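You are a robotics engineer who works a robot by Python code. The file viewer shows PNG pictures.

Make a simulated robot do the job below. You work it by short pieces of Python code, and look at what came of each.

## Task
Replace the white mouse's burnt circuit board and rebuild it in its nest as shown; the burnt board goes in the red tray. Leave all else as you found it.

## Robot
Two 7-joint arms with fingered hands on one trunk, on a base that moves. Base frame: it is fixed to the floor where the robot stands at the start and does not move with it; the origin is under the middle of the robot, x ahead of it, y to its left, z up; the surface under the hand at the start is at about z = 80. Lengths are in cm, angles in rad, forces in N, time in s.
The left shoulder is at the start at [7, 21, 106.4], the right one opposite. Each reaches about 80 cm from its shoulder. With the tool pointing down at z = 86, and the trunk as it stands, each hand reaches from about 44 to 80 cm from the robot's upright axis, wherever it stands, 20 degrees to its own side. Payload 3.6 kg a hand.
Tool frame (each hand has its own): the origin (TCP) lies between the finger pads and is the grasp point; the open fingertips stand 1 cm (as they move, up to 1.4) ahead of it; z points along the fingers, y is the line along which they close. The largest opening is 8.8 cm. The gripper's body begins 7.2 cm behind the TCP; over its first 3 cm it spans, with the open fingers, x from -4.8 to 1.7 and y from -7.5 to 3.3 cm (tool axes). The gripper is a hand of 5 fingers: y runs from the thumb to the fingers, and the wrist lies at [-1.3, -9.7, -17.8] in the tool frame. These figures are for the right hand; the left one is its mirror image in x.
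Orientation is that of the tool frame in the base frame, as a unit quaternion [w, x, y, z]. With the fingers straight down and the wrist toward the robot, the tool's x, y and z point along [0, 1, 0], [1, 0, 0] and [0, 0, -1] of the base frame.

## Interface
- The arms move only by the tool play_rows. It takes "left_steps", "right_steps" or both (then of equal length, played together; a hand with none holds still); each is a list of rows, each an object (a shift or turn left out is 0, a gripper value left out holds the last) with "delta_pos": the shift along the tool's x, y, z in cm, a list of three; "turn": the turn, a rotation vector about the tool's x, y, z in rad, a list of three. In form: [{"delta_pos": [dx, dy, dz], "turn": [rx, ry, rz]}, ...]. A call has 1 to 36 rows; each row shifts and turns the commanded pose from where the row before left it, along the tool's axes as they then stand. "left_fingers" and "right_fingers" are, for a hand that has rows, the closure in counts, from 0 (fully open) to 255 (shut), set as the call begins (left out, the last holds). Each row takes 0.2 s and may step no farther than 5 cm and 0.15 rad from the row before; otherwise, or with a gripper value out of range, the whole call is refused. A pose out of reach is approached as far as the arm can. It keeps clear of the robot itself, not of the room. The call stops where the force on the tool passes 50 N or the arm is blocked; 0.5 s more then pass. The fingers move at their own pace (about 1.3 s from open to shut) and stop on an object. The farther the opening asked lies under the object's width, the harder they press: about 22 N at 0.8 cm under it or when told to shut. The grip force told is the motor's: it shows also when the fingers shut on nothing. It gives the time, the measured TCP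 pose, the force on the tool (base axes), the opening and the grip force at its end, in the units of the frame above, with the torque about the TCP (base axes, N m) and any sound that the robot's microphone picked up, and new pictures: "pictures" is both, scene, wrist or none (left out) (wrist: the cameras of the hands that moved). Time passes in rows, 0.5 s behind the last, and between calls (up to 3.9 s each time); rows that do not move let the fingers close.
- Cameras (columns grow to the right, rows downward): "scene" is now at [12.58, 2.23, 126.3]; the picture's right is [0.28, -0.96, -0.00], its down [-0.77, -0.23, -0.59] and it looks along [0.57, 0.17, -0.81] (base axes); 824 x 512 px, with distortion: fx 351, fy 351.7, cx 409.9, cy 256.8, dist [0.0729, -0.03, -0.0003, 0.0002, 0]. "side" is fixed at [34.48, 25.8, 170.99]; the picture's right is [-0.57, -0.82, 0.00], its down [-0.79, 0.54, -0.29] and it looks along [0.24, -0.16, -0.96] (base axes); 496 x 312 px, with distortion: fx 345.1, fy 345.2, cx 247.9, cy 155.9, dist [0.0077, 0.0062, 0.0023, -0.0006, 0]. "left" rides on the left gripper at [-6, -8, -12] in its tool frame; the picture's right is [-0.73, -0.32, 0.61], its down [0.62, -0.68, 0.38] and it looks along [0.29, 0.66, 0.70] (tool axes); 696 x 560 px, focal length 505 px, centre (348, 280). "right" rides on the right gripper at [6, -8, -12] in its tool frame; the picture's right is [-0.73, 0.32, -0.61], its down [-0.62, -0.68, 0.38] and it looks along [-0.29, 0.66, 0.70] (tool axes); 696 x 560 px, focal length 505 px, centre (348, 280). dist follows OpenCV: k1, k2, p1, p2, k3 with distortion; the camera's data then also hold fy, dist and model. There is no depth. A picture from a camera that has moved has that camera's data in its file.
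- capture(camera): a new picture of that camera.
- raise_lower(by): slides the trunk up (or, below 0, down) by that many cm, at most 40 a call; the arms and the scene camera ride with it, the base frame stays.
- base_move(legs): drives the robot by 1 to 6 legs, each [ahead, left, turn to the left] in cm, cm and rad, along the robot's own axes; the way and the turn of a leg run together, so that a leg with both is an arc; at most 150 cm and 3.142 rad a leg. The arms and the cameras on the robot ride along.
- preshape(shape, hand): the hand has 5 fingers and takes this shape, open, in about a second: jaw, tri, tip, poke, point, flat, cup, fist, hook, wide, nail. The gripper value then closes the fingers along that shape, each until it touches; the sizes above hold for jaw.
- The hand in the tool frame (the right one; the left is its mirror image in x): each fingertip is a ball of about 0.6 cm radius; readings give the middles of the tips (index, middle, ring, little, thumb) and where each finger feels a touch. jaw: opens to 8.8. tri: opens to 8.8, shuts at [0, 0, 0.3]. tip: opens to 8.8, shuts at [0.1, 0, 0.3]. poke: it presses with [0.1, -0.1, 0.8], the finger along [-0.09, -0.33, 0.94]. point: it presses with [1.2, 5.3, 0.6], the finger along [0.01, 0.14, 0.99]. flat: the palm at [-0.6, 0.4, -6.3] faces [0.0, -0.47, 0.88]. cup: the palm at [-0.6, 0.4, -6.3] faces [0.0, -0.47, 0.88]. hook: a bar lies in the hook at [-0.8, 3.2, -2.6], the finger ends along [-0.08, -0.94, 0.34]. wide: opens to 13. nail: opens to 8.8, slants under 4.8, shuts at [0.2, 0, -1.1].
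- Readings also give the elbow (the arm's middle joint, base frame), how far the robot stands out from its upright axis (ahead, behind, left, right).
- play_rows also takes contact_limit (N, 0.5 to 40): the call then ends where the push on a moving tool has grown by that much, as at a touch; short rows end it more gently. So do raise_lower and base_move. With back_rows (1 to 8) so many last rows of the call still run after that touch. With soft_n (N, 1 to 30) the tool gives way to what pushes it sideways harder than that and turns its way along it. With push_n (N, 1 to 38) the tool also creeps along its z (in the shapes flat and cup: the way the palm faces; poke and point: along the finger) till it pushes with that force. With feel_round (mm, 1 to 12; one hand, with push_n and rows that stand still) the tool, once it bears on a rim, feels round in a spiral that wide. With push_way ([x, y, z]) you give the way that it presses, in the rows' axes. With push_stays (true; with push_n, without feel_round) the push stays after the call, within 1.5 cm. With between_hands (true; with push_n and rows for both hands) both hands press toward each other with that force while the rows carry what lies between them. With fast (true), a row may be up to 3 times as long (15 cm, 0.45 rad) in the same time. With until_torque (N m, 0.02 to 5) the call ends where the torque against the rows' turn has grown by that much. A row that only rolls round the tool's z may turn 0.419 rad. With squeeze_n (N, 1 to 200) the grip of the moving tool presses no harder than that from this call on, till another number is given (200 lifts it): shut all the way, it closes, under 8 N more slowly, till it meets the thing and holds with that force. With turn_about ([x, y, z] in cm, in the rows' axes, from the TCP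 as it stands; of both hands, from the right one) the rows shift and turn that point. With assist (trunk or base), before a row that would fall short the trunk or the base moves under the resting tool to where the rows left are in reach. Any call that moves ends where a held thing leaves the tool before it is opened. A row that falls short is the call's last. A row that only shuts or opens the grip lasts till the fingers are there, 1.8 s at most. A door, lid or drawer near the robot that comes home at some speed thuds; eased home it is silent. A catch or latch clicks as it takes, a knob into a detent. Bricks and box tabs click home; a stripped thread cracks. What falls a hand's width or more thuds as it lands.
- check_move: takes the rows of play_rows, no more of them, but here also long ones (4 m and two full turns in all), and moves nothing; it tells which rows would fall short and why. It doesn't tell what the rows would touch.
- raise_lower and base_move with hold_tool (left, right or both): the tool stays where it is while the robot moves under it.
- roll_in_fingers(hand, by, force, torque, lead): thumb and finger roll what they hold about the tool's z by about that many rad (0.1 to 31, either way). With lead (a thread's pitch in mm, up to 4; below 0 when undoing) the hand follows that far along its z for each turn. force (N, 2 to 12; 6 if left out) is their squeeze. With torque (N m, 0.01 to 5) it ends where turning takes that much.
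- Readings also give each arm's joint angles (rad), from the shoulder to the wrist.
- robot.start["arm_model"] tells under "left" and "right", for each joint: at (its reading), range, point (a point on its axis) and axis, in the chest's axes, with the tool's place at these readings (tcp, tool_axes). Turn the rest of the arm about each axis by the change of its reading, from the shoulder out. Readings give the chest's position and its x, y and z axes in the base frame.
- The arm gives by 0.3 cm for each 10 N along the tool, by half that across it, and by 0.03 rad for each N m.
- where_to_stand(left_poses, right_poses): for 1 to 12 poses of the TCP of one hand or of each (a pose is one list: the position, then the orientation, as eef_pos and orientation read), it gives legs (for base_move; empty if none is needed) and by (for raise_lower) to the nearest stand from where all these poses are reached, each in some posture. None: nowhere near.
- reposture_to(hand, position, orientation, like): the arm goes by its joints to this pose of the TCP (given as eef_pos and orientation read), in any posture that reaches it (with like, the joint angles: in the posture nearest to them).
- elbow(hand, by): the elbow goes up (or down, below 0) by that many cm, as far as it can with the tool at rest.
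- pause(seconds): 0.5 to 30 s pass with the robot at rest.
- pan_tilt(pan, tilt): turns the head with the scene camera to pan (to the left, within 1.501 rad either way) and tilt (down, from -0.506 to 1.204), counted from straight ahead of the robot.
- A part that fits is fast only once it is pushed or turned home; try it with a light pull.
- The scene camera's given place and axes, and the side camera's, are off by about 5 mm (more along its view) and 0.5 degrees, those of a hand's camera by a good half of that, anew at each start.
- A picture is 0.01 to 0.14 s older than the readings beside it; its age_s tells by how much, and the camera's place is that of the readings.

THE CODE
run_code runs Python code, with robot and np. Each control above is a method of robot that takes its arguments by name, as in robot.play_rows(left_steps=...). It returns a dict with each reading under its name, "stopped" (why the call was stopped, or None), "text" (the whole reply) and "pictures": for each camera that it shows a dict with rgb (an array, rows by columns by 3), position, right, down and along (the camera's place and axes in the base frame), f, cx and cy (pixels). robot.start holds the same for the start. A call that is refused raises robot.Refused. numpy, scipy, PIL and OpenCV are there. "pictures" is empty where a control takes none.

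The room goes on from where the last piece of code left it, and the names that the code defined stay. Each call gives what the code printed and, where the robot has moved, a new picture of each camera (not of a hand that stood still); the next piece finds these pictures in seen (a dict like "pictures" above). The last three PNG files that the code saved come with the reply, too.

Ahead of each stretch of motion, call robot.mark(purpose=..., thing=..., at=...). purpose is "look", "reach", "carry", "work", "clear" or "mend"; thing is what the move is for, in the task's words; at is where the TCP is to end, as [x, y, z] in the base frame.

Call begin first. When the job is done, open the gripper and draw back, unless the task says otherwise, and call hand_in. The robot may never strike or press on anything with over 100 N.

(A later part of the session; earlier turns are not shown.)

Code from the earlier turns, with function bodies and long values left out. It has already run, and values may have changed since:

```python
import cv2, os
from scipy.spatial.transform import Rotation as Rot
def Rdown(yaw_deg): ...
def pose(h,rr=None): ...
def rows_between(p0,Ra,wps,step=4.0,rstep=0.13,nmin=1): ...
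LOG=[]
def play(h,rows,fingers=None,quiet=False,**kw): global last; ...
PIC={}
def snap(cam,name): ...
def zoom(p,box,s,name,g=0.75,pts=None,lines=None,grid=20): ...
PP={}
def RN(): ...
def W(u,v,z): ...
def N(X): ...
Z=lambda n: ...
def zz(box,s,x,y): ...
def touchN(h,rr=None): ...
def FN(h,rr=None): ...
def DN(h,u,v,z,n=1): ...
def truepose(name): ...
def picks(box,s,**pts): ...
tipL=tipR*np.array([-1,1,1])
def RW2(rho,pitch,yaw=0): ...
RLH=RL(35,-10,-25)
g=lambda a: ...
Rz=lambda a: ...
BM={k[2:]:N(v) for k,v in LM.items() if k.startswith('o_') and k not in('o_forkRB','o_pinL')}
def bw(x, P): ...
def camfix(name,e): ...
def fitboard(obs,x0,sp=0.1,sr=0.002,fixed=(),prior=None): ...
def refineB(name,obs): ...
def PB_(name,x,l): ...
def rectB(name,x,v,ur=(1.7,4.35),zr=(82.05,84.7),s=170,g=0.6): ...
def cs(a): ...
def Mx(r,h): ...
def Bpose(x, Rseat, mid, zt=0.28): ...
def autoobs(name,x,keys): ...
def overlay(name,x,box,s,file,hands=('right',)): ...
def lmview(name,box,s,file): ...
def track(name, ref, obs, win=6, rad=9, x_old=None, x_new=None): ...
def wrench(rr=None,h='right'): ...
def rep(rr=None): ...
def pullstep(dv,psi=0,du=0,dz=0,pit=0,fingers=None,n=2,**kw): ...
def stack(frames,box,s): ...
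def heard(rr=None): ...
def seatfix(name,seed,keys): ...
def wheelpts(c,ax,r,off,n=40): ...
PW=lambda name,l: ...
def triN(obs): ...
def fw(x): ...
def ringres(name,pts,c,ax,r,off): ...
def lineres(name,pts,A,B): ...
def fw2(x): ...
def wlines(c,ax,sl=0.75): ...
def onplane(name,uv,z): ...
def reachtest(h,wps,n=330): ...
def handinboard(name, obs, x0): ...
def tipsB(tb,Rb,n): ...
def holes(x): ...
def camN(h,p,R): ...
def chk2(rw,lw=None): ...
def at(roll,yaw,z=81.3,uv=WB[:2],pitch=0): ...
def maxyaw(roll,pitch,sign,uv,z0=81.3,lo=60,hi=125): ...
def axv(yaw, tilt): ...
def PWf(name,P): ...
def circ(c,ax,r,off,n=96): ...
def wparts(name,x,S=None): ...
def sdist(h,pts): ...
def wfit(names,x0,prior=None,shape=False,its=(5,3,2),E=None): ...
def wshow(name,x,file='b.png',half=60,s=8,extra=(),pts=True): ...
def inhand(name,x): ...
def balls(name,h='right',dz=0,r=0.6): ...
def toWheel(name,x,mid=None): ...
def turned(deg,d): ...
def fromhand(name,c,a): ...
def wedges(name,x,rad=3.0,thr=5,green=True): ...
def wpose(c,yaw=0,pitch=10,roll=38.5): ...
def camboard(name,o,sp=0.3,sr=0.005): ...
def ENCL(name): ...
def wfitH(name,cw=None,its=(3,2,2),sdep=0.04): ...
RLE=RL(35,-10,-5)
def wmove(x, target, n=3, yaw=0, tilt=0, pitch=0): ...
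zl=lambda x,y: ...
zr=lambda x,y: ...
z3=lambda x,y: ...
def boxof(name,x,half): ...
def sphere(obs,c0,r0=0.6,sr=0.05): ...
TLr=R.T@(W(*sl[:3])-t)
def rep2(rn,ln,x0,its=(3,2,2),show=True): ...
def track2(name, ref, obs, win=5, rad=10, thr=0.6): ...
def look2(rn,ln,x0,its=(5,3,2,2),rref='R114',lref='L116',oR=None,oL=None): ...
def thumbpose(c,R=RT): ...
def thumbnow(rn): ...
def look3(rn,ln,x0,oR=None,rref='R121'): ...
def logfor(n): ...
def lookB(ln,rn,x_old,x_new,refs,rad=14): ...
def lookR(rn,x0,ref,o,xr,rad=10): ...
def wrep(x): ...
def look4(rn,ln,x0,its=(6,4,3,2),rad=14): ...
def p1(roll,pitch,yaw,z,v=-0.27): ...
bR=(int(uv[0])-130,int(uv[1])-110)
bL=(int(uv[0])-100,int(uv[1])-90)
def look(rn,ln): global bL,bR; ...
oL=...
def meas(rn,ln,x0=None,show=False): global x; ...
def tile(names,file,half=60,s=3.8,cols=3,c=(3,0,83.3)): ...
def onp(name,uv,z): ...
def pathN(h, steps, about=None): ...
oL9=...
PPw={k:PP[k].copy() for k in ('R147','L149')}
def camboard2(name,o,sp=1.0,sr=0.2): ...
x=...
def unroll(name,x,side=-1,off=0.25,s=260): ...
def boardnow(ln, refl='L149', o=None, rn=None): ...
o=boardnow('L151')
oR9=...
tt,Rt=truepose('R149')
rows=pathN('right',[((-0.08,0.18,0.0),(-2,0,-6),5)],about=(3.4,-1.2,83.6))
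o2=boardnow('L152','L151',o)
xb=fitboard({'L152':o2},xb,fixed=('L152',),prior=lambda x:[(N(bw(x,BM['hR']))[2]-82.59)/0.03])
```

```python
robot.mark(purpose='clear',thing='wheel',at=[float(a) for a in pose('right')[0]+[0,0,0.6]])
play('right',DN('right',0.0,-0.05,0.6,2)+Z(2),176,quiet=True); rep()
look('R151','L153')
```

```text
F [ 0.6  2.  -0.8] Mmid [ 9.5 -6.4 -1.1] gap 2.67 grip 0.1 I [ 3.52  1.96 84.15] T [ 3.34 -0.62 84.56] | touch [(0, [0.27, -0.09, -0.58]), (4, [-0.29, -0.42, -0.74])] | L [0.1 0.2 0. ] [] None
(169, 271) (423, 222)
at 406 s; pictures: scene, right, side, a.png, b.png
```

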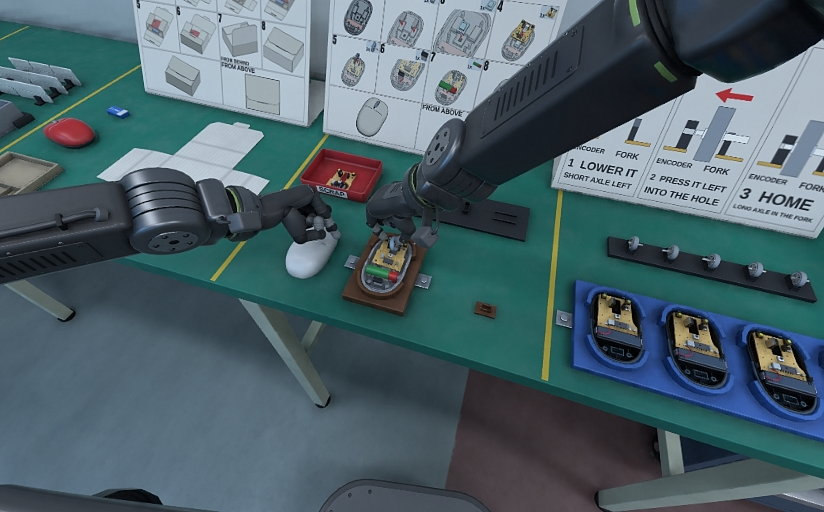

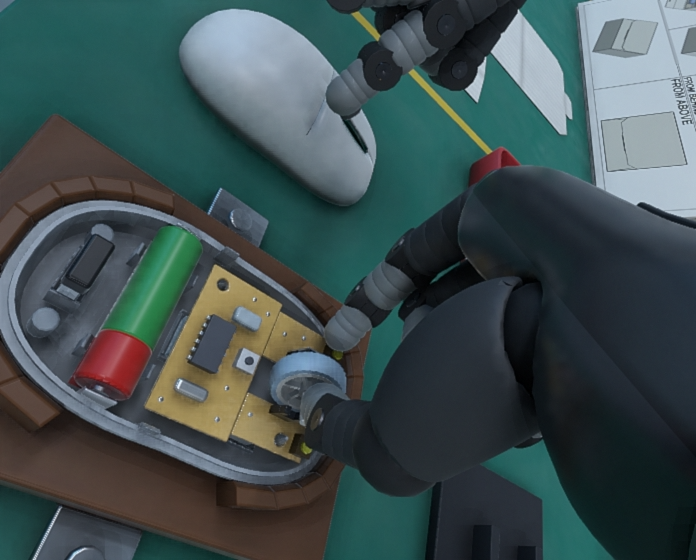

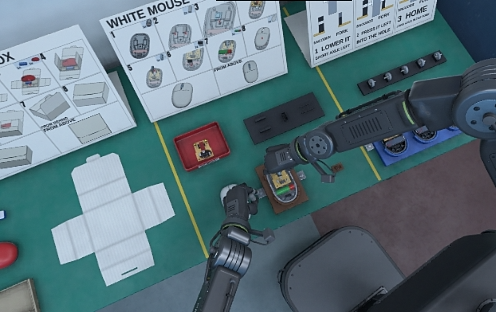

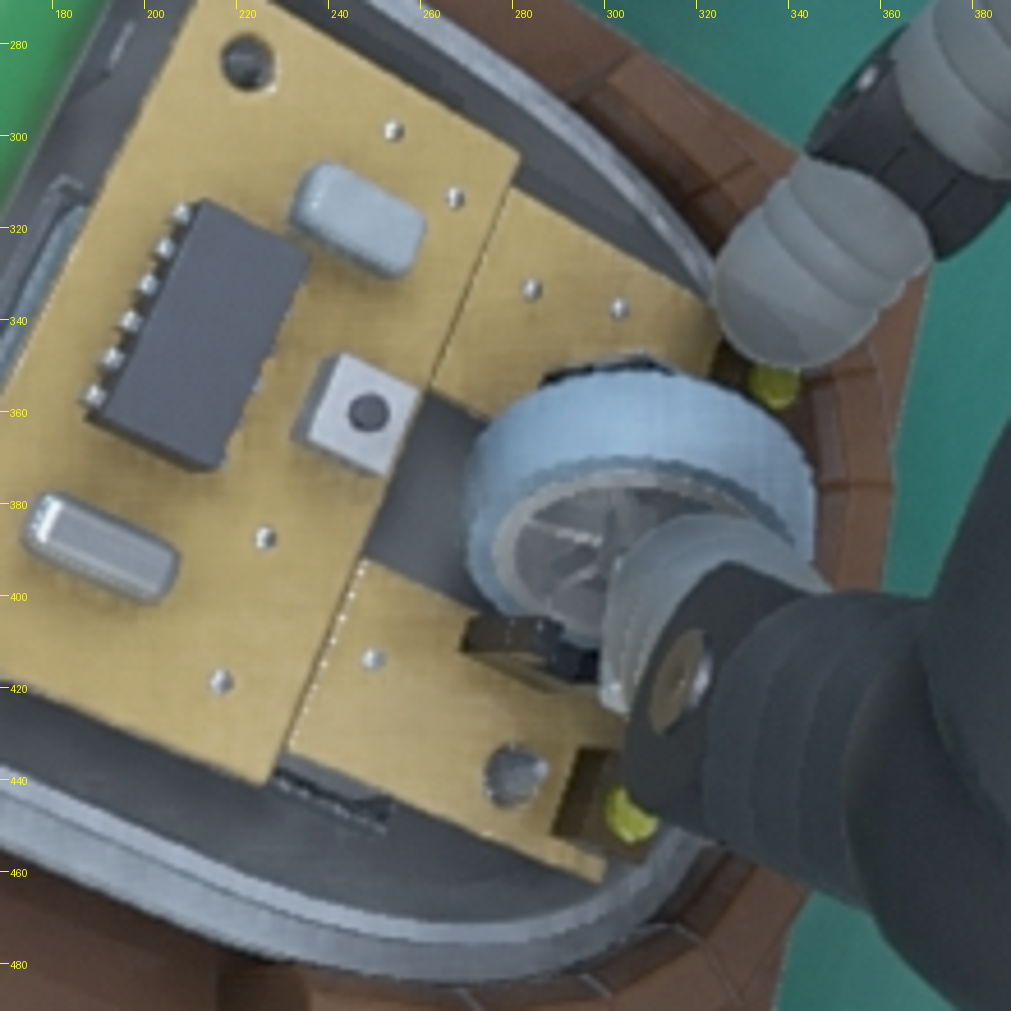

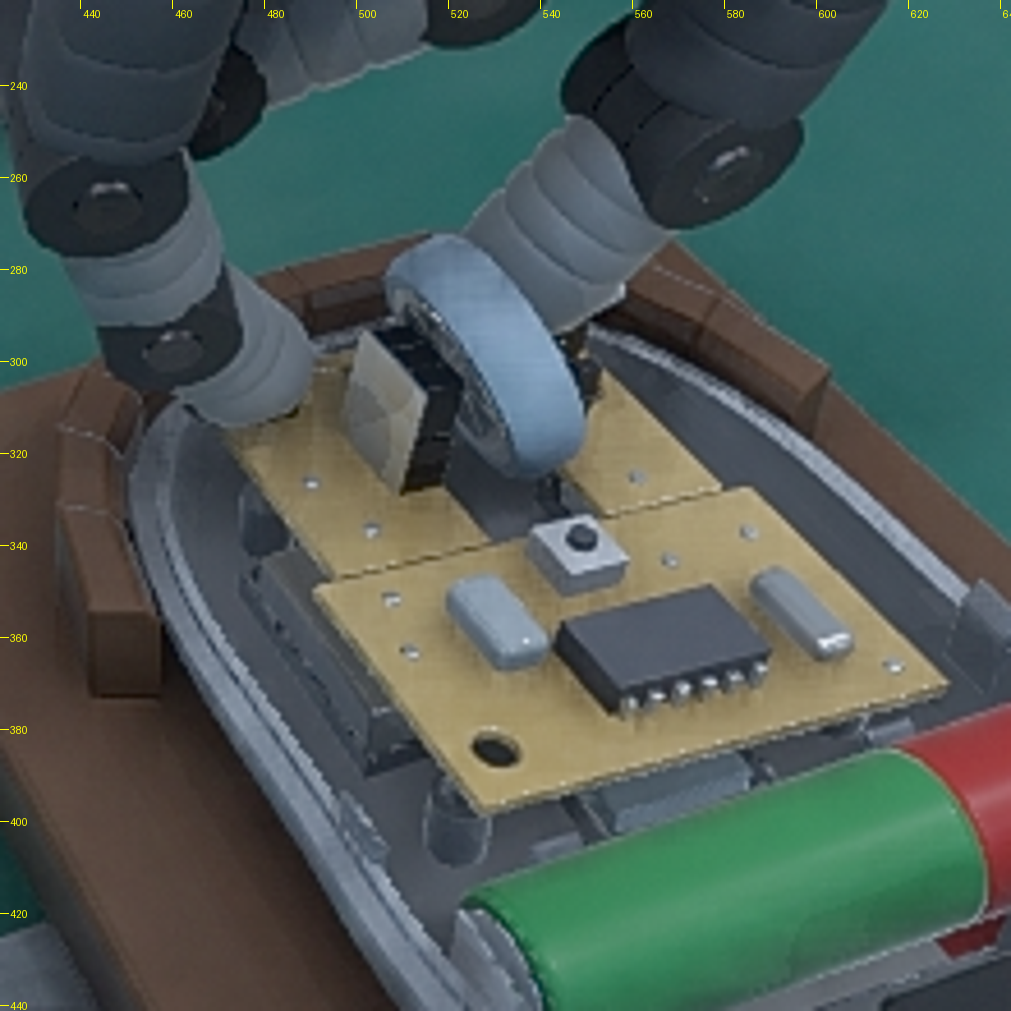

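```python
last=robot.pause(seconds=0.6);LOG.append(last);rep();print(last['right_fingertips'],touchN('right'))
snap('right','R152');snap('left','L154')
uv=PWf('R152',[(3.1,-1,83.9)])[0];bb=(int(uv[0])-55,int(uv[1])-55);zoom(PIC['R152'],(*bb,bb[0]+110,bb[1]+110),9,'a.png',g=0.6);print(bb)
uv=PWf('L154',[(3.1,-0.6,83.9)])[0];bb=(int(uv[0])-55,int(uv[1])-55);zoom(PIC['L154'],(*bb,bb[0]+110,bb[1]+110),9,'b.png',g=0.6);print(bb)
```

```text
F [0.2 0.1 0.2] Mmid [ 3.3 -1.3  1. ] gap 2.64 grip 0.1 I [ 3.64  2.01 84.01] T [ 3.04 -1.77 84.24] | touch [] | L [ 0.3 -0.1  0. ] [] None
[[-0.01, 1.9, 0.33], [-0.67, -0.41, -4.16], [-2.03, -0.6, -5.09], [-3.06, -0.74, -5.48], [-0.14, -1.93, 0.19]] []
(257, 355)
(480, 241)
at 407 s; pictures: scene, side, a.png, b.png
```

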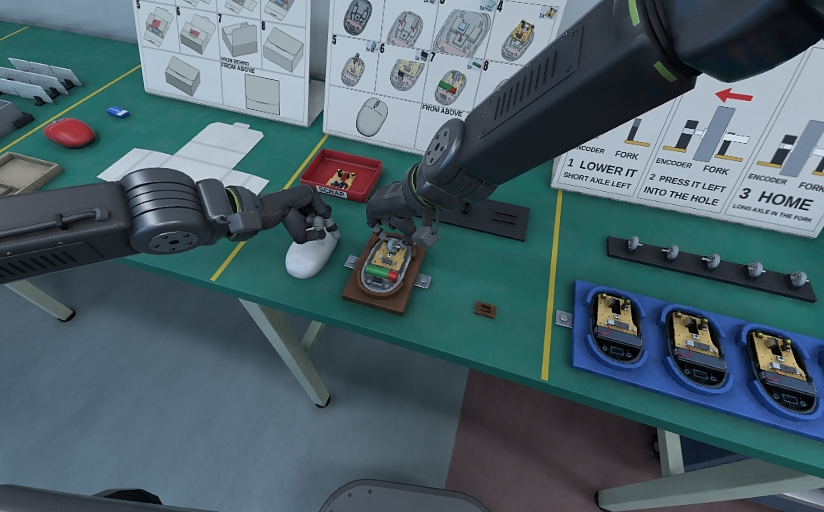

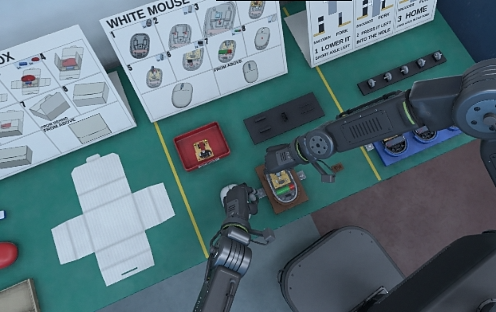

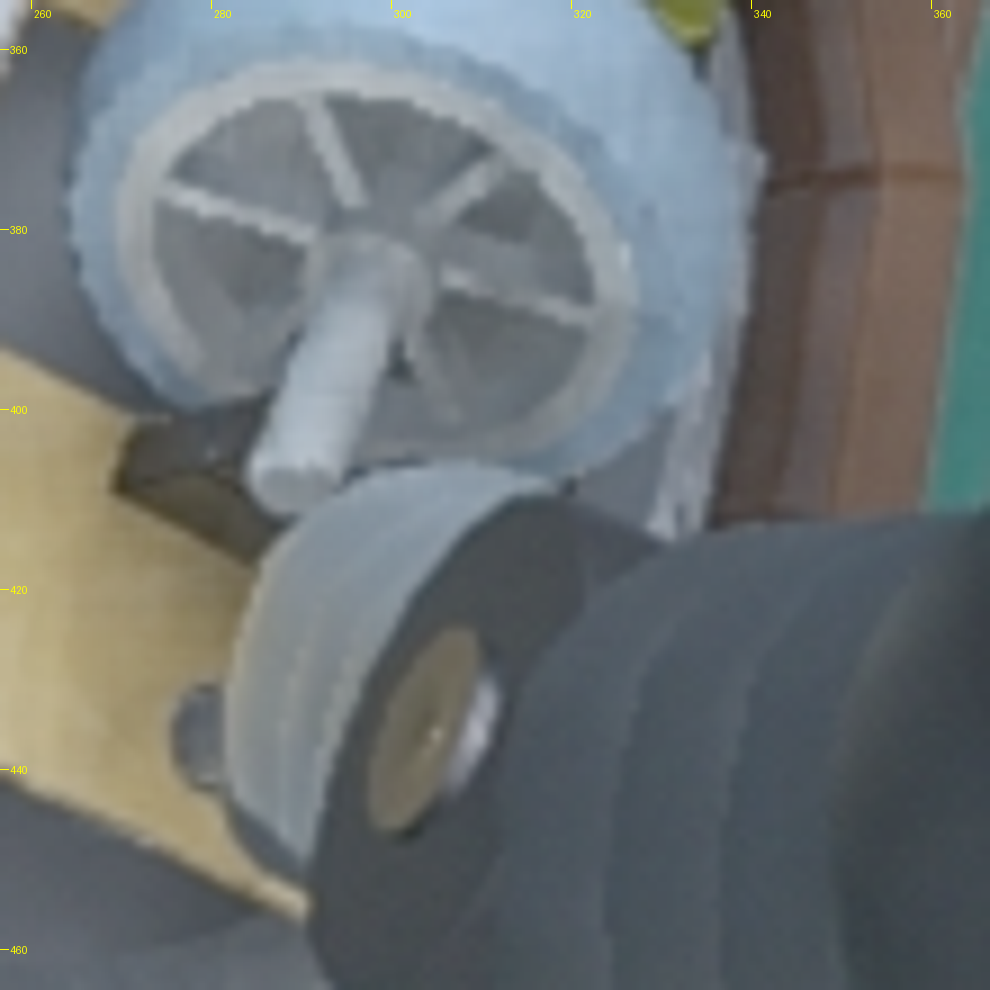

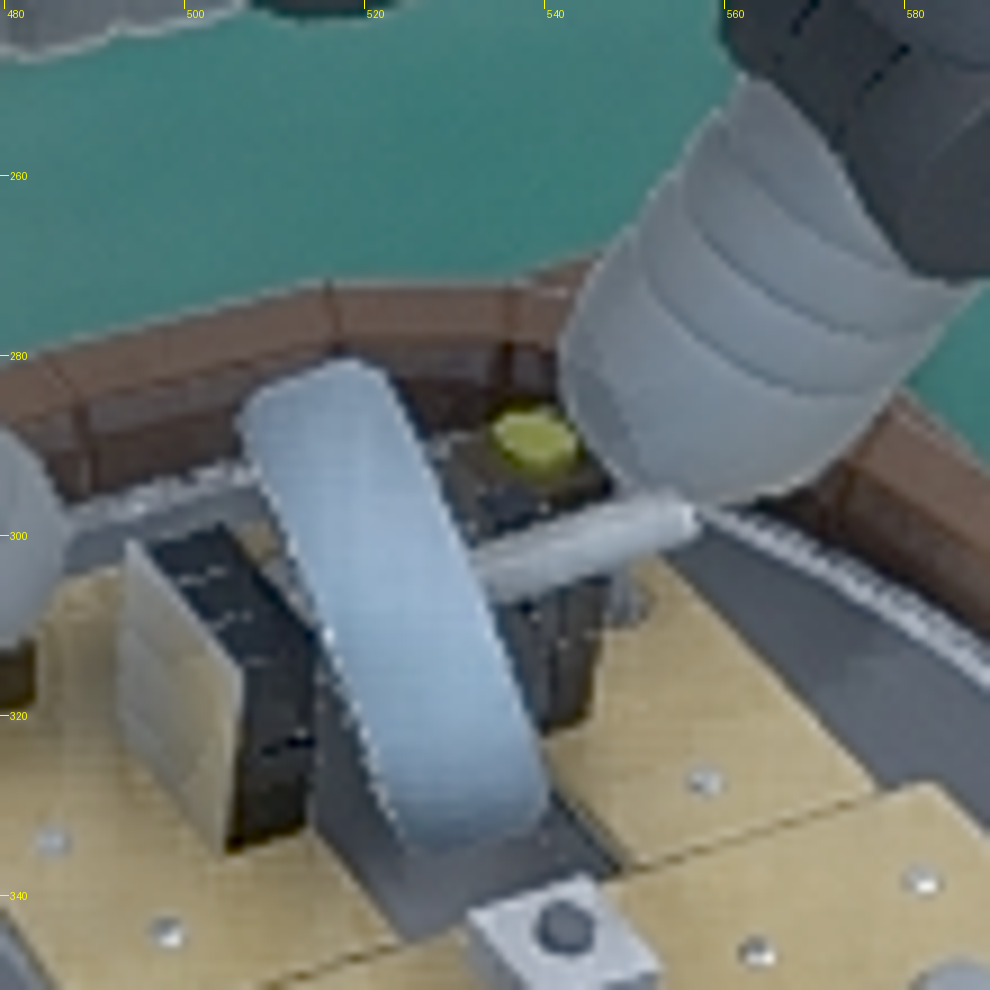

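```python
look('R153','L155')
PP['L155']=PPw['L149'].copy();o3=boardnow('L155','L140',oL)
xb=fitboard({'L155':o3},np.zeros(6),fixed=('L155',),prior=lambda x:[(N(bw(x,BM['hR']))[2]-82.56)/0.03]);holes(xb)
```

```text
(175, 271) (422, 222)
L155 [0.16 0.11 0.01] {'swR': [0.4, 0.1], 'l0': [-12.2, -10.0], 'l1': [0.1, -0.0], 'l2': [-2.6, -12.0], 'l3': [0.8, 0.1], 'dpi': [0.0, 0.0], 's1': [0.0, 0.0], 's2': [-0.0, -0.1], 's4': [0.3, 0.1], 's3': [0.1, -0.4], 'stL': [-0.0, 0.4], 'stR': [-0.5, 0.1], 'RR': [0.1, -0.1], 'RL': [-0.1, 0.8]}
shift [ 0.03 -0.07 -0.02] rot deg [ 0.3 -0.3 -0.5] sd [0.03 0.02 0.03] [0.4 0.4 0.2]
hL [ 0.05 -0.05 -0.02]
hR [ 0.01 -0.08 -0.02]
at 407 s; pictures: a.png, b.png
```

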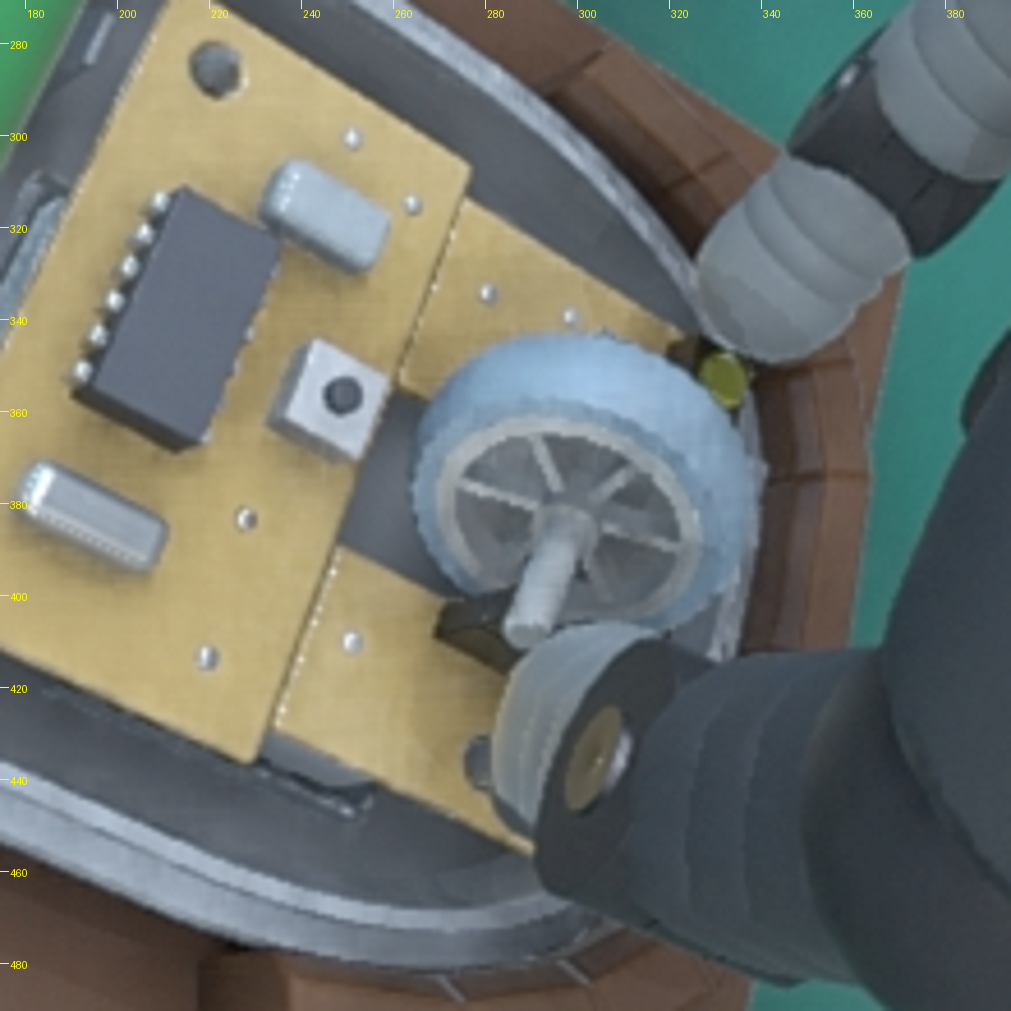

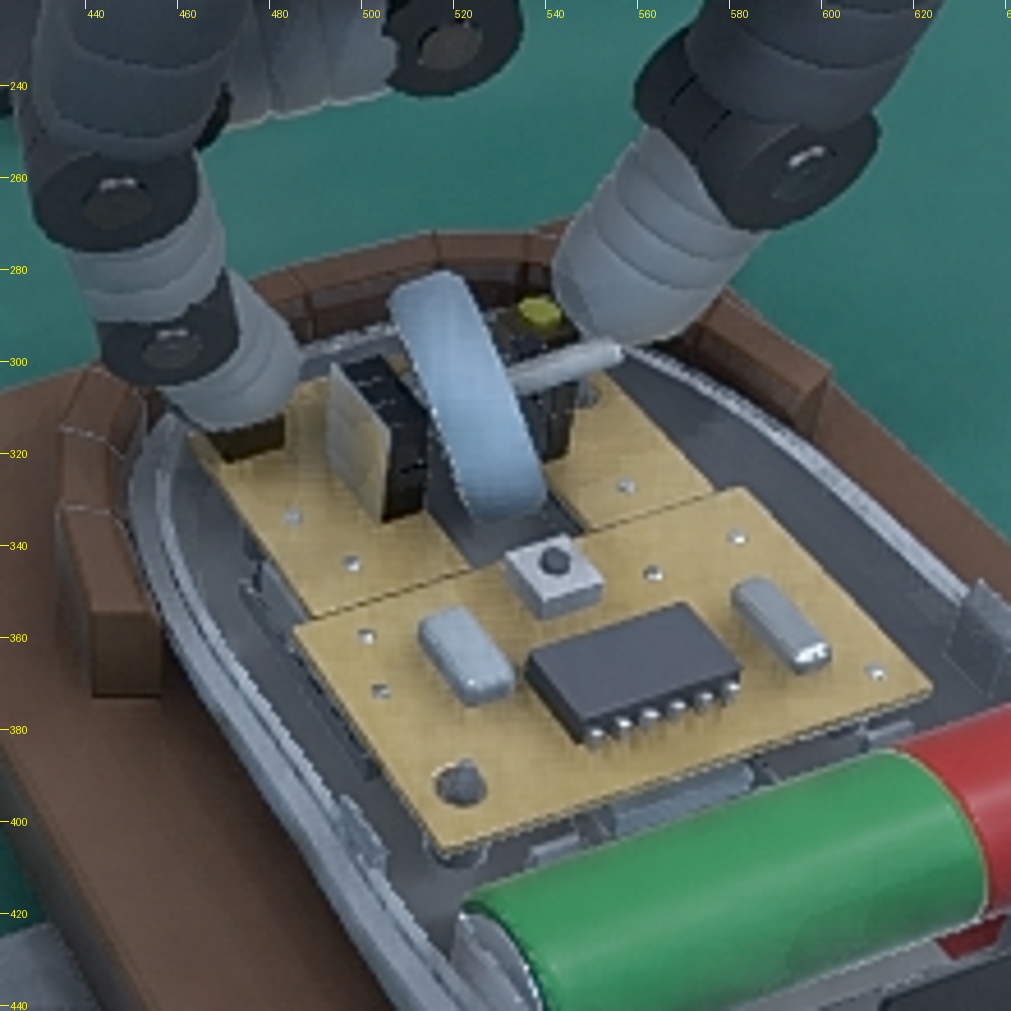

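```python
oR=picks(bR,4.6,l0=(571,316),l1=(488,293),l2=(413,204),l3=(352,138),dpi=(343,395),s1=(352,641),s2=(246,518),s4=(207,657),stL=(472,168),stR=(253,763),swL=(722,380))
camboard('R153',oR)
oL=picks(bL,4.6,swR=(538,311), l0=(293,517), l1=(352,563), l2=(367,636), l3=(380,690), dpi=(555,560), s1=(626,487), s2=(654,573), s4=(738,538), s3=(877,673), stL=(293,628), stR=(742,487), RR=(934,688), RL=(444,849))
camboard('L155',oL)
REFR,REFL='R153','L155'
def meas(rn,ln,x0=None,show=False,its=(3,2,2)):
    global x
    a=track2(rn,REFR,oR);b=track2(ln,REFL,oL)
    camboard(rn,a);camboard(ln,b)
    x=rep2(rn,ln,x if x0 is None else x0,its=its,show=show);wrep(x)
    tt,Rt=truepose(rn);print('TCP',N(tt).round(2))
x=wfit(['R153','L155'],[2.9,-0.15,83.55,-12,-14],its=(7,5,3,2));wrep(x)
wshow('L155',x,'a.png',half=55,s=8.5,extra=ENCL('L155'),pts=False);wshow('R153',x,'b.png',half=55,s=8.5,extra=ENCL('R153'),pts=False)
unroll('R153',x,s=400).save('c.png')
tt,Rt=truepose('R153');print('TCP',N(tt).round(2),[N(tt+Rt@np.array(last['right_fingertips'][i])).round(2) for i in (0,4)])
cT=sphere({'L155':[zz(bL,4.6,*p) for p in [(553,265),(560,300),(585,332),(625,344),(670,335)]],'R153':[zz(bR,4.6,*p) for p in [(492,760),(497,710),(515,665),(560,635)]]},[3.1,-1.7,84.3])
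```

```text
R153 [ 0.24  0.11 -0.06] [-0.42  0.37  1.13] {'l0': [-0.5, 0.1], 'l1': [0.1, -0.1], 'l2': [-0.0, 0.0], 'l3': [0.1, -0.2], 'dpi': [0.5, -0.0], 's1': [-0.1, 0.1], 's2': [0.2, 0.1], 's4': [0.0, 0.3], 'stL': [-0.5, 0.1], 'stR': [-0.3, -0.4], 'swL': [0.5, -0.2]}
L155 [0.23 0.22 0.04] [0.1  0.31 1.04] {'swR': [-0.1, 0.3], 'l0': [0.7, -0.1], 'l1': [-0.0, -0.2], 'l2': [0.1, -0.6], 'l3': [0.6, 0.1], 'dpi': [-0.1, 0.1], 's1': [0.3, -0.1], 's2': [-0.2, 0.1], 's4': [0.1, -0.2], 's3': [-0.0, -0.4], 'stL': [-0.7, 0.0], 'stR': [-0.3, 0.0], 'RR': [0.1, 0.2], 'RL': [-0.0, 0.4]}
wheel [  2.87  -0.02  83.53 -14.45 -17.86] sd [0.   0.   0.   0.25 0.23] rms px 0.5 {'R153': {'t': 86, 'l': 9, 's': 0}, 'L155': {'t': 54, 'l': 42, 's': 3}}
  tip [ 3.04  0.66 83.31] end [ 2.55 -1.26 83.95] at fork [ 2.65 -0.85 83.81]
TCP [ 3.4   0.2  84.43] [array([ 3.75,  2.06, 84.05]), array([ 3.22, -1.73, 84.3 ])]
[ 3.07 -1.7  84.26  0.65] [ 0.01 -0.01  0.01 -0.01 -0.01  0.01 -0.    0.02 -0.01  0.02]
at 407 s; pictures: a.png, b.png, c.png
```

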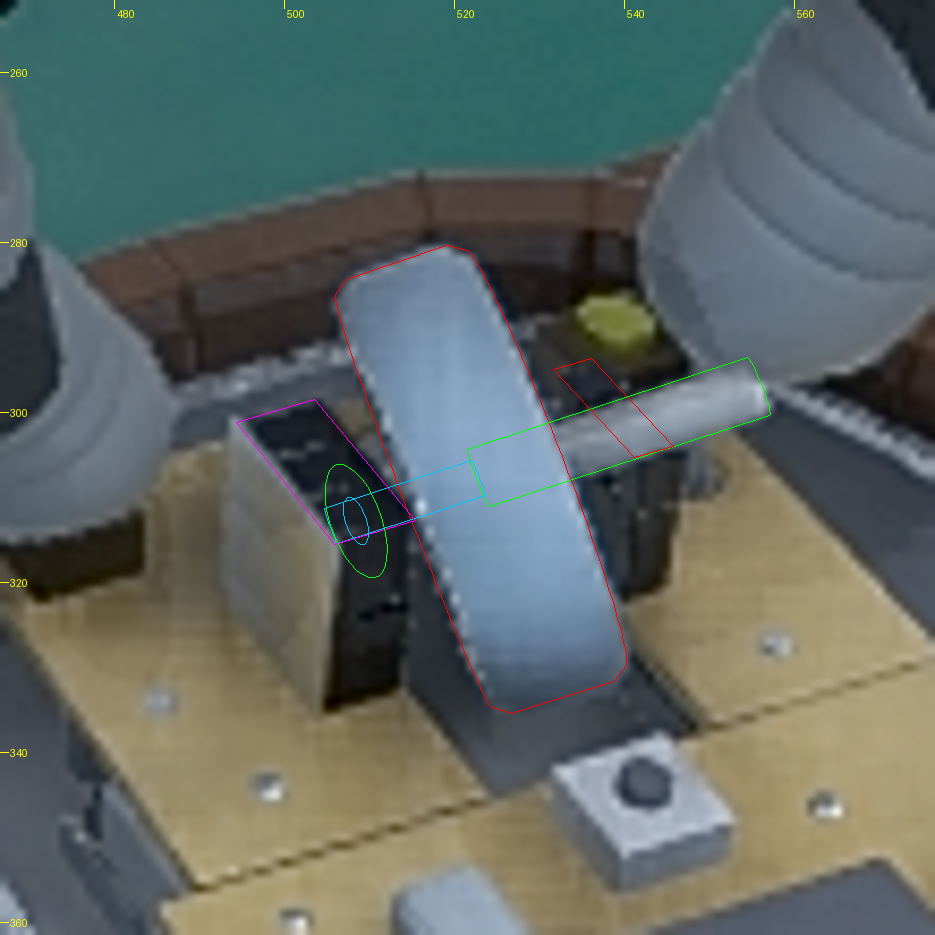

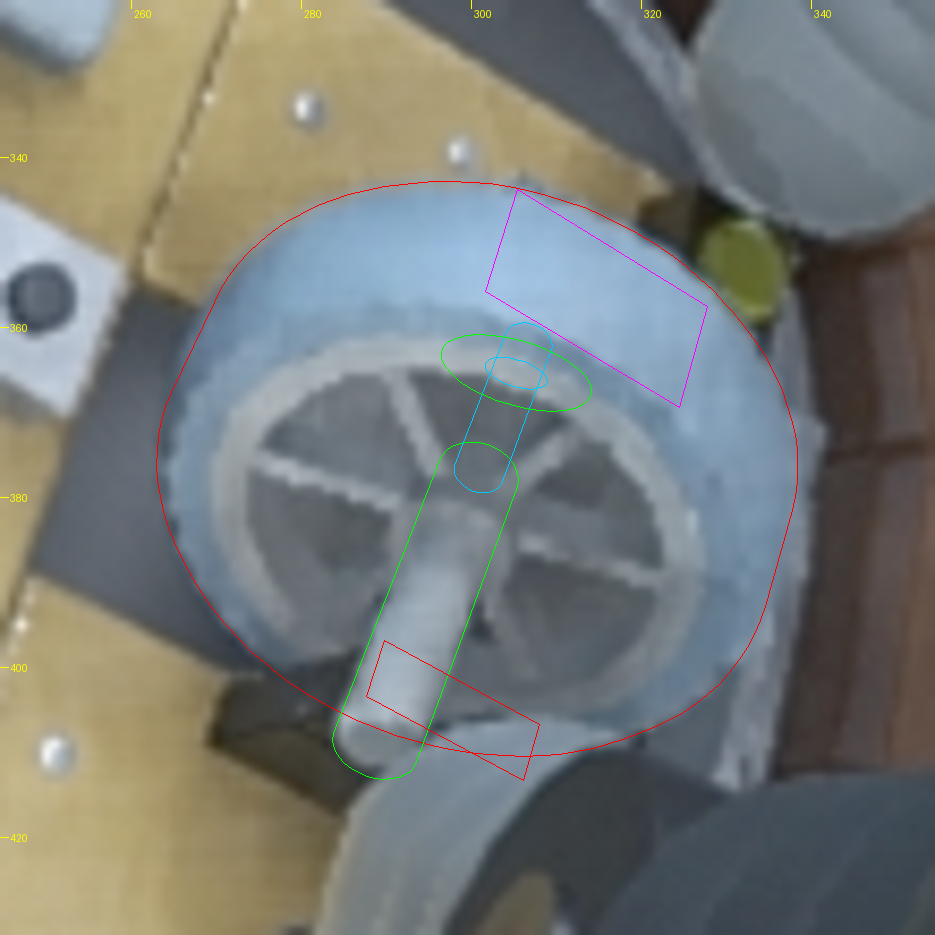

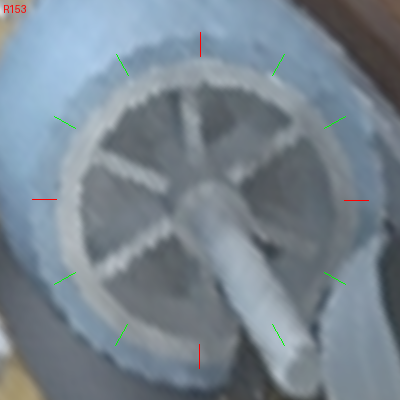

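```python
def eul(R):
    Q=RN().T@R@Rdown(0).T;return Rot.from_matrix(Q).as_euler('ZYX',degrees=True).round(1)
for i in (126,128,129,130,131,173,175,177,179,184,185,187,194,195):
    r=LOG[i];tl,Rl=pose('left',r);tr,Rr=pose('right',r)
    print(i,'L tip',N(tl+Rl@TLr).round(2),eul(Rl),FN('left',r).round(1),touchN('left',r),'| R',N(tr).round(2),eul(Rr),np.round(r['right_joint angles'],2).tolist())
print(TLr,tipL,eul(RLH),eul(RLE),eul(pose('right')[1]),np.round(last['right_joint angles'],2))
print(LOG[128]['right_fingertips'],touchN('right',LOG[128]),touchN('right',LOG[129]),touchN('right',LOG[130]))
gaps=sorted({(r['right_finger_gap'],tuple(r['right_fingertips'][0]),tuple(r['right_fingertips'][4])) for r in LOG if r.get('right_shape')=='tip' and r.get('right_gripper_force',9)<0.3 and r['right_finger_gap']<2.3});print(gaps)
```

```text
126 L tip [ 3.36  1.83 83.42] [-19.6  -8.5 -35.4] [-6.7 -0.1 13.7] [(0, [3.84, 1.87, 82.71], [0.55, 0.02, -0.42])] | R [ 3.23  0.95 83.64] [ 0.  -3.5 27.6] [1.69, 0.26, -1.95, 2.01, -2.52, 1.21, -0.72]
128 L tip [ 3.31  1.82 83.43] [-19.7  -8.5 -35.6] [-6.4 -3.  14.1] [(0, [3.82, 1.89, 82.72], [0.44, 0.06, -0.43])] | R [ 3.14  0.58 83.48] [ 4.6 -6.1 27.6] [1.7, 0.31, -1.98, 2.05, -2.6, 1.16, -0.76]
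129 L tip [ 3.29  1.84 83.43] [-19.5  -8.5 -35.7] [-7.1 -4.3 14.5] [(0, [3.73, 1.93, 82.62], [0.37, 0.09, -0.53])] | R [ 2.99  0.27 83.5 ] [ 9.4 -8.5 27. ] [1.7, 0.34, -2.01, 2.07, -2.66, 1.1, -0.8]
130 L tip [ 3.16  1.73 83.45] [-19.7  -8.5 -35.6] [-6.6 -5.3 14.9] [(0, [3.83, 1.76, 82.69], [0.59, 0.04, -0.47])] | R [ 3.01  0.04 83.38] [ 12.9 -10.2  26.3] [1.7, 0.36, -2.03, 2.09, -2.72, 1.06, -0.83]
131 L tip [ 3.16  1.75 83.46] [-19.6  -8.7 -35.6] [-7.3 -4.6 14.6] [(0, [3.73, 1.86, 82.76], [0.49, 0.11, -0.42])] | R [ 2.82 -0.55 83.19] [ 19.2 -13.2  25.1] [1.71, 0.4, -2.06, 2.11, -2.8, 0.98, -0.88]
173 L tip [ 2.94  1.42 84.59] [  0.8  -8.2 -35.6] [0.2 0.6 0.2] [] | R [ 3.13 -0.35 84.28] [ 0.3 10.3 39.2] [1.78, 0.39, -2.06, 2.05, -2.46, 0.85, -0.54]
175 L tip [ 3.19  1.38 84.42] [  1.   -8.5 -35.8] [0.4 1.4 6.5] [(0, [3.58, 1.07, 83.69], [0.4, -0.38, -0.58])] | R [ 3.1  -0.32 84.29] [ 0.3 10.3 39.2] [1.78, 0.39, -2.06, 2.05, -2.46, 0.85, -0.54]
177 L tip [ 3.3   1.31 84.43] [  1.   -8.4 -35.7] [-0.9  3.2  5.8] [(0, [3.57, 0.99, 83.7], [0.32, -0.36, -0.52])] | R [ 3.17 -0.39 83.74] [-1.  10.4 39.1] [1.76, 0.38, -2.06, 2.04, -2.48, 0.87, -0.52]
179 L tip [ 3.2   1.16 84.38] [  0.9  -8.4 -35.6] [0.9 3.9 6.8] [(0, [3.1, 1.14, 83.8], [-0.15, 0.05, -0.31])] | R [ 3.16  0.11 83.81] [-0.9 10.5 39.1] [1.76, 0.37, -2.05, 2.02, -2.46, 0.87, -0.53]
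184 L tip [ 3.46  1.37 83.42] [  1.2  -8.5 -35.5] [8.4 8.7 5.3] [(0, [3.47, 1.21, 82.99], [0.19, -0.32, -0.29])] | R [ 5.03 -2.21 83.49] [ 0.2  3.9 45.9] [1.54, 0.56, -1.92, 2.09, -2.78, 0.91, -0.58]
185 L tip [ 3.47  1.37 83.41] [  1.2  -8.6 -35.4] [ 8.4 11.   5.1] [(0, [3.43, 1.2, 82.96], [0.14, -0.33, -0.31])] | R [ 5.08 -1.93 83.64] [ 0.5  4.  45.8] [1.55, 0.55, -1.92, 2.08, -2.76, 0.9, -0.59]
187 L tip [ 3.77  1.38 83.58] [  1.4  -8.6 -35.3] [5.7 4.7 1. ] [(0, [3.49, 1.1, 83.26], [0.21, -0.39, -0.23])] | R [ 5.21 -1.98 83.62] [ 0.8  4.2 45.7] [1.55, 0.55, -1.92, 2.07, -2.75, 0.89, -0.6]
194 L tip [ 1.9   1.32 83.66] [  1.4  -8.6 -35.3] [0.6 1.  1.4] [(0, [1.93, 1.39, 83.04], [0.02, -0.02, -0.37])] | R [ 5.27 -2.84 83.37] [ 0.5  4.  45.7] [1.54, 0.57, -1.91, 2.08, -2.76, 0.89, -0.61]
195 L tip [ 1.76  1.4  83.65] [  1.4  -8.6 -35.3] [2.6 0.9 2.3] [(0, [1.68, 1.42, 83.02], [-0.1, -0.06, -0.38])] | R [ 5.27 -2.83 83.36] [ 0.6  4.1 45.7] [1.54, 0.57, -1.91, 2.08, -2.76, 0.89, -0.61]
[-0.37  0.09  0.1 ] [-0.25 -0.1   0.27] [-19.2  -8.2 -35.4] [  0.8  -8.2 -35.4] [79.2  1.2 -4.1] [ 2.26 -0.08 -2.56  1.78 -2.78 -0.06 -1.22]
[[0.06, 1.21, 0.27], [-0.65, -0.33, -4.51], [-2.06, -0.54, -5.18], [-3.12, -0.59, -5.61], [0.63, -1.15, 0.23]] [(0, [4.28, 0.51, 83.59], [-0.06, -0.35, 0.2]), (4, [2.08, 0.6, 83.66], [0.14, -0.55, 0.22])] [(0, [4.18, 0.32, 83.62], [-0.01, -0.42, 0.08]), (4, [1.95, 0.4, 83.7], [0.06, -0.55, 0.0])] [(0, [4.21, 0.42, 83.64], [-0.14, -0.2, 0.2]), (4, [2.16, 0.35, 83.74], [0.18, -0.54, 0.02])]
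[(0.57, (0.03, 0.93, 0.22), (-0.02, -0.79, 0.22)), (0.78, (0.12, 0.63, 0.19), (-0.04, 0.07, -0.34)), (0.98, (0.32, 1.6, 0.56), (0.0, -1.33, 0.23)), (1.23, (0.19, 1.09, 0.25), (0.38, -1.11, 0.17)), (1.69, (0.02, 1.36, 0.29), (-0.02, -1.36, 0.24)), (2.05, (-0.05, 1.71, 0.36), (0.02, -1.74, 0.3)), (2.05, (0.03, 1.6, 0.29), (0.02, -1.74, 0.3)), (2.09, (-0.01, 1.67, 0.28), (-0.01, -1.53, 0.24)), (2.26, (0.02, 1.84, 0.39), (0.11, -1.95, 0.31))]
at 407 s; pictures: none, as the robot has not moved
```

```python
RST=RW2(30,-8,0)
MIDT=np.array([0.1,-0.03,0.32])
pS=lambda u,v,z,R=None:W(u,v,z)-(RST if R is None else R)@MIDT
pLt=lambda u,v,z,R=None:W(u,v,z)-(RLE if R is None else R)@TLr
t,R=pose('right')
rw=[(t+[0,0,1.6],R,2),(pS(2.9,-1.5,86.0),RST),(pS(2.9,-1.5,85.2),RST,2)]
Rr=rows_between(t,R,rw,4,0.14)
L=rows_between(*pose('left'),[(pLt(2.0,4.0,86.0),RLE,3),(pLt(2.9,2.1,84.6),RLE,3)],4,0.14)
n=max(len(Rr),len(L)+10);L=Z(n-len(L))+L;Rr=Rr+Z(n-len(Rr))
print(n,robot.check_move(left_steps=L,right_steps=Rr)['text'][:900])
```

```text
16 every row is in reach
left fingertips at the last pose, as now bent (base frame): [[47.7, 9.4, 84.3], [47.7, 12.7, 87.1], [47.7, 14.1, 86.8], [47.8, 15.4, 86.7], [47.5, 11.3, 87.4]]
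right fingertips at the last pose, as now bent (base frame): [[49.0, 5.4, 85.4], [45.7, 3.1, 88.6], [45.2, 1.6, 88.6], [44.9, 0.6, 88.5], [45.3, 6.0, 84.9]]
at 407 s; pictures: scene, side
```

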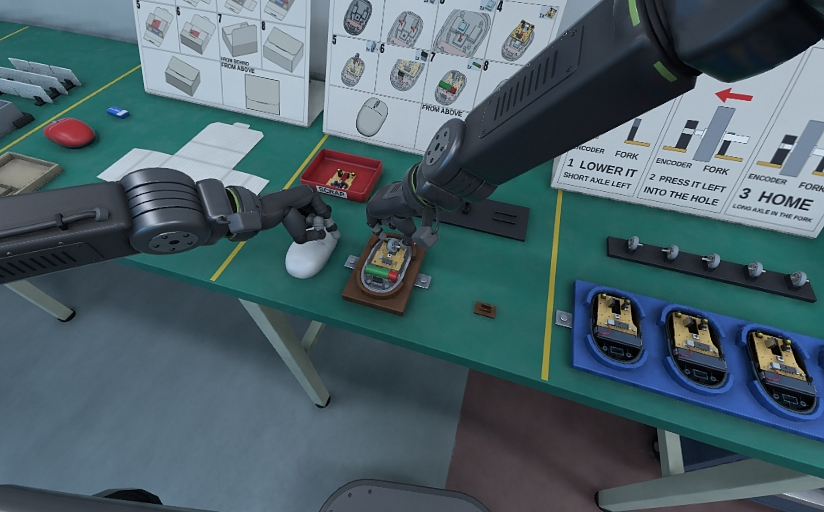

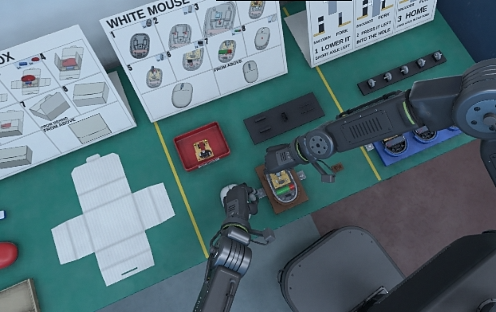

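```python
robot.mark(purpose='reach',thing='wheel',at=[float(a) for a in pS(2.9,-1.5,85.2)])
last=robot.play_rows(left_steps=L+Z(1),right_steps=Rr+Z(1),right_fingers=198);LOG.append(last);rep()
print(N(pose('left')[0]+pose('left')[1]@TLr).round(2),np.round(last['right_joint angles'],2))
look('R154','L156')
```

```text
F [ 0.5 -0.8  0.4] Mmid [-4.2  1.3  2.1] gap 1.92 grip 0.2 I [ 4.41 -1.55 85.43] T [ 1.31 -1.48 84.96] | touch [] | L [ 0.4  0.1 -0.4] [] None
[ 2.91  2.18 84.52] [ 1.81  0.3  -2.08  2.15 -2.63  1.21 -0.55]
(140, 283) (339, 280)
at 411 s; pictures: scene, right, left, side, a.png, b.png
```

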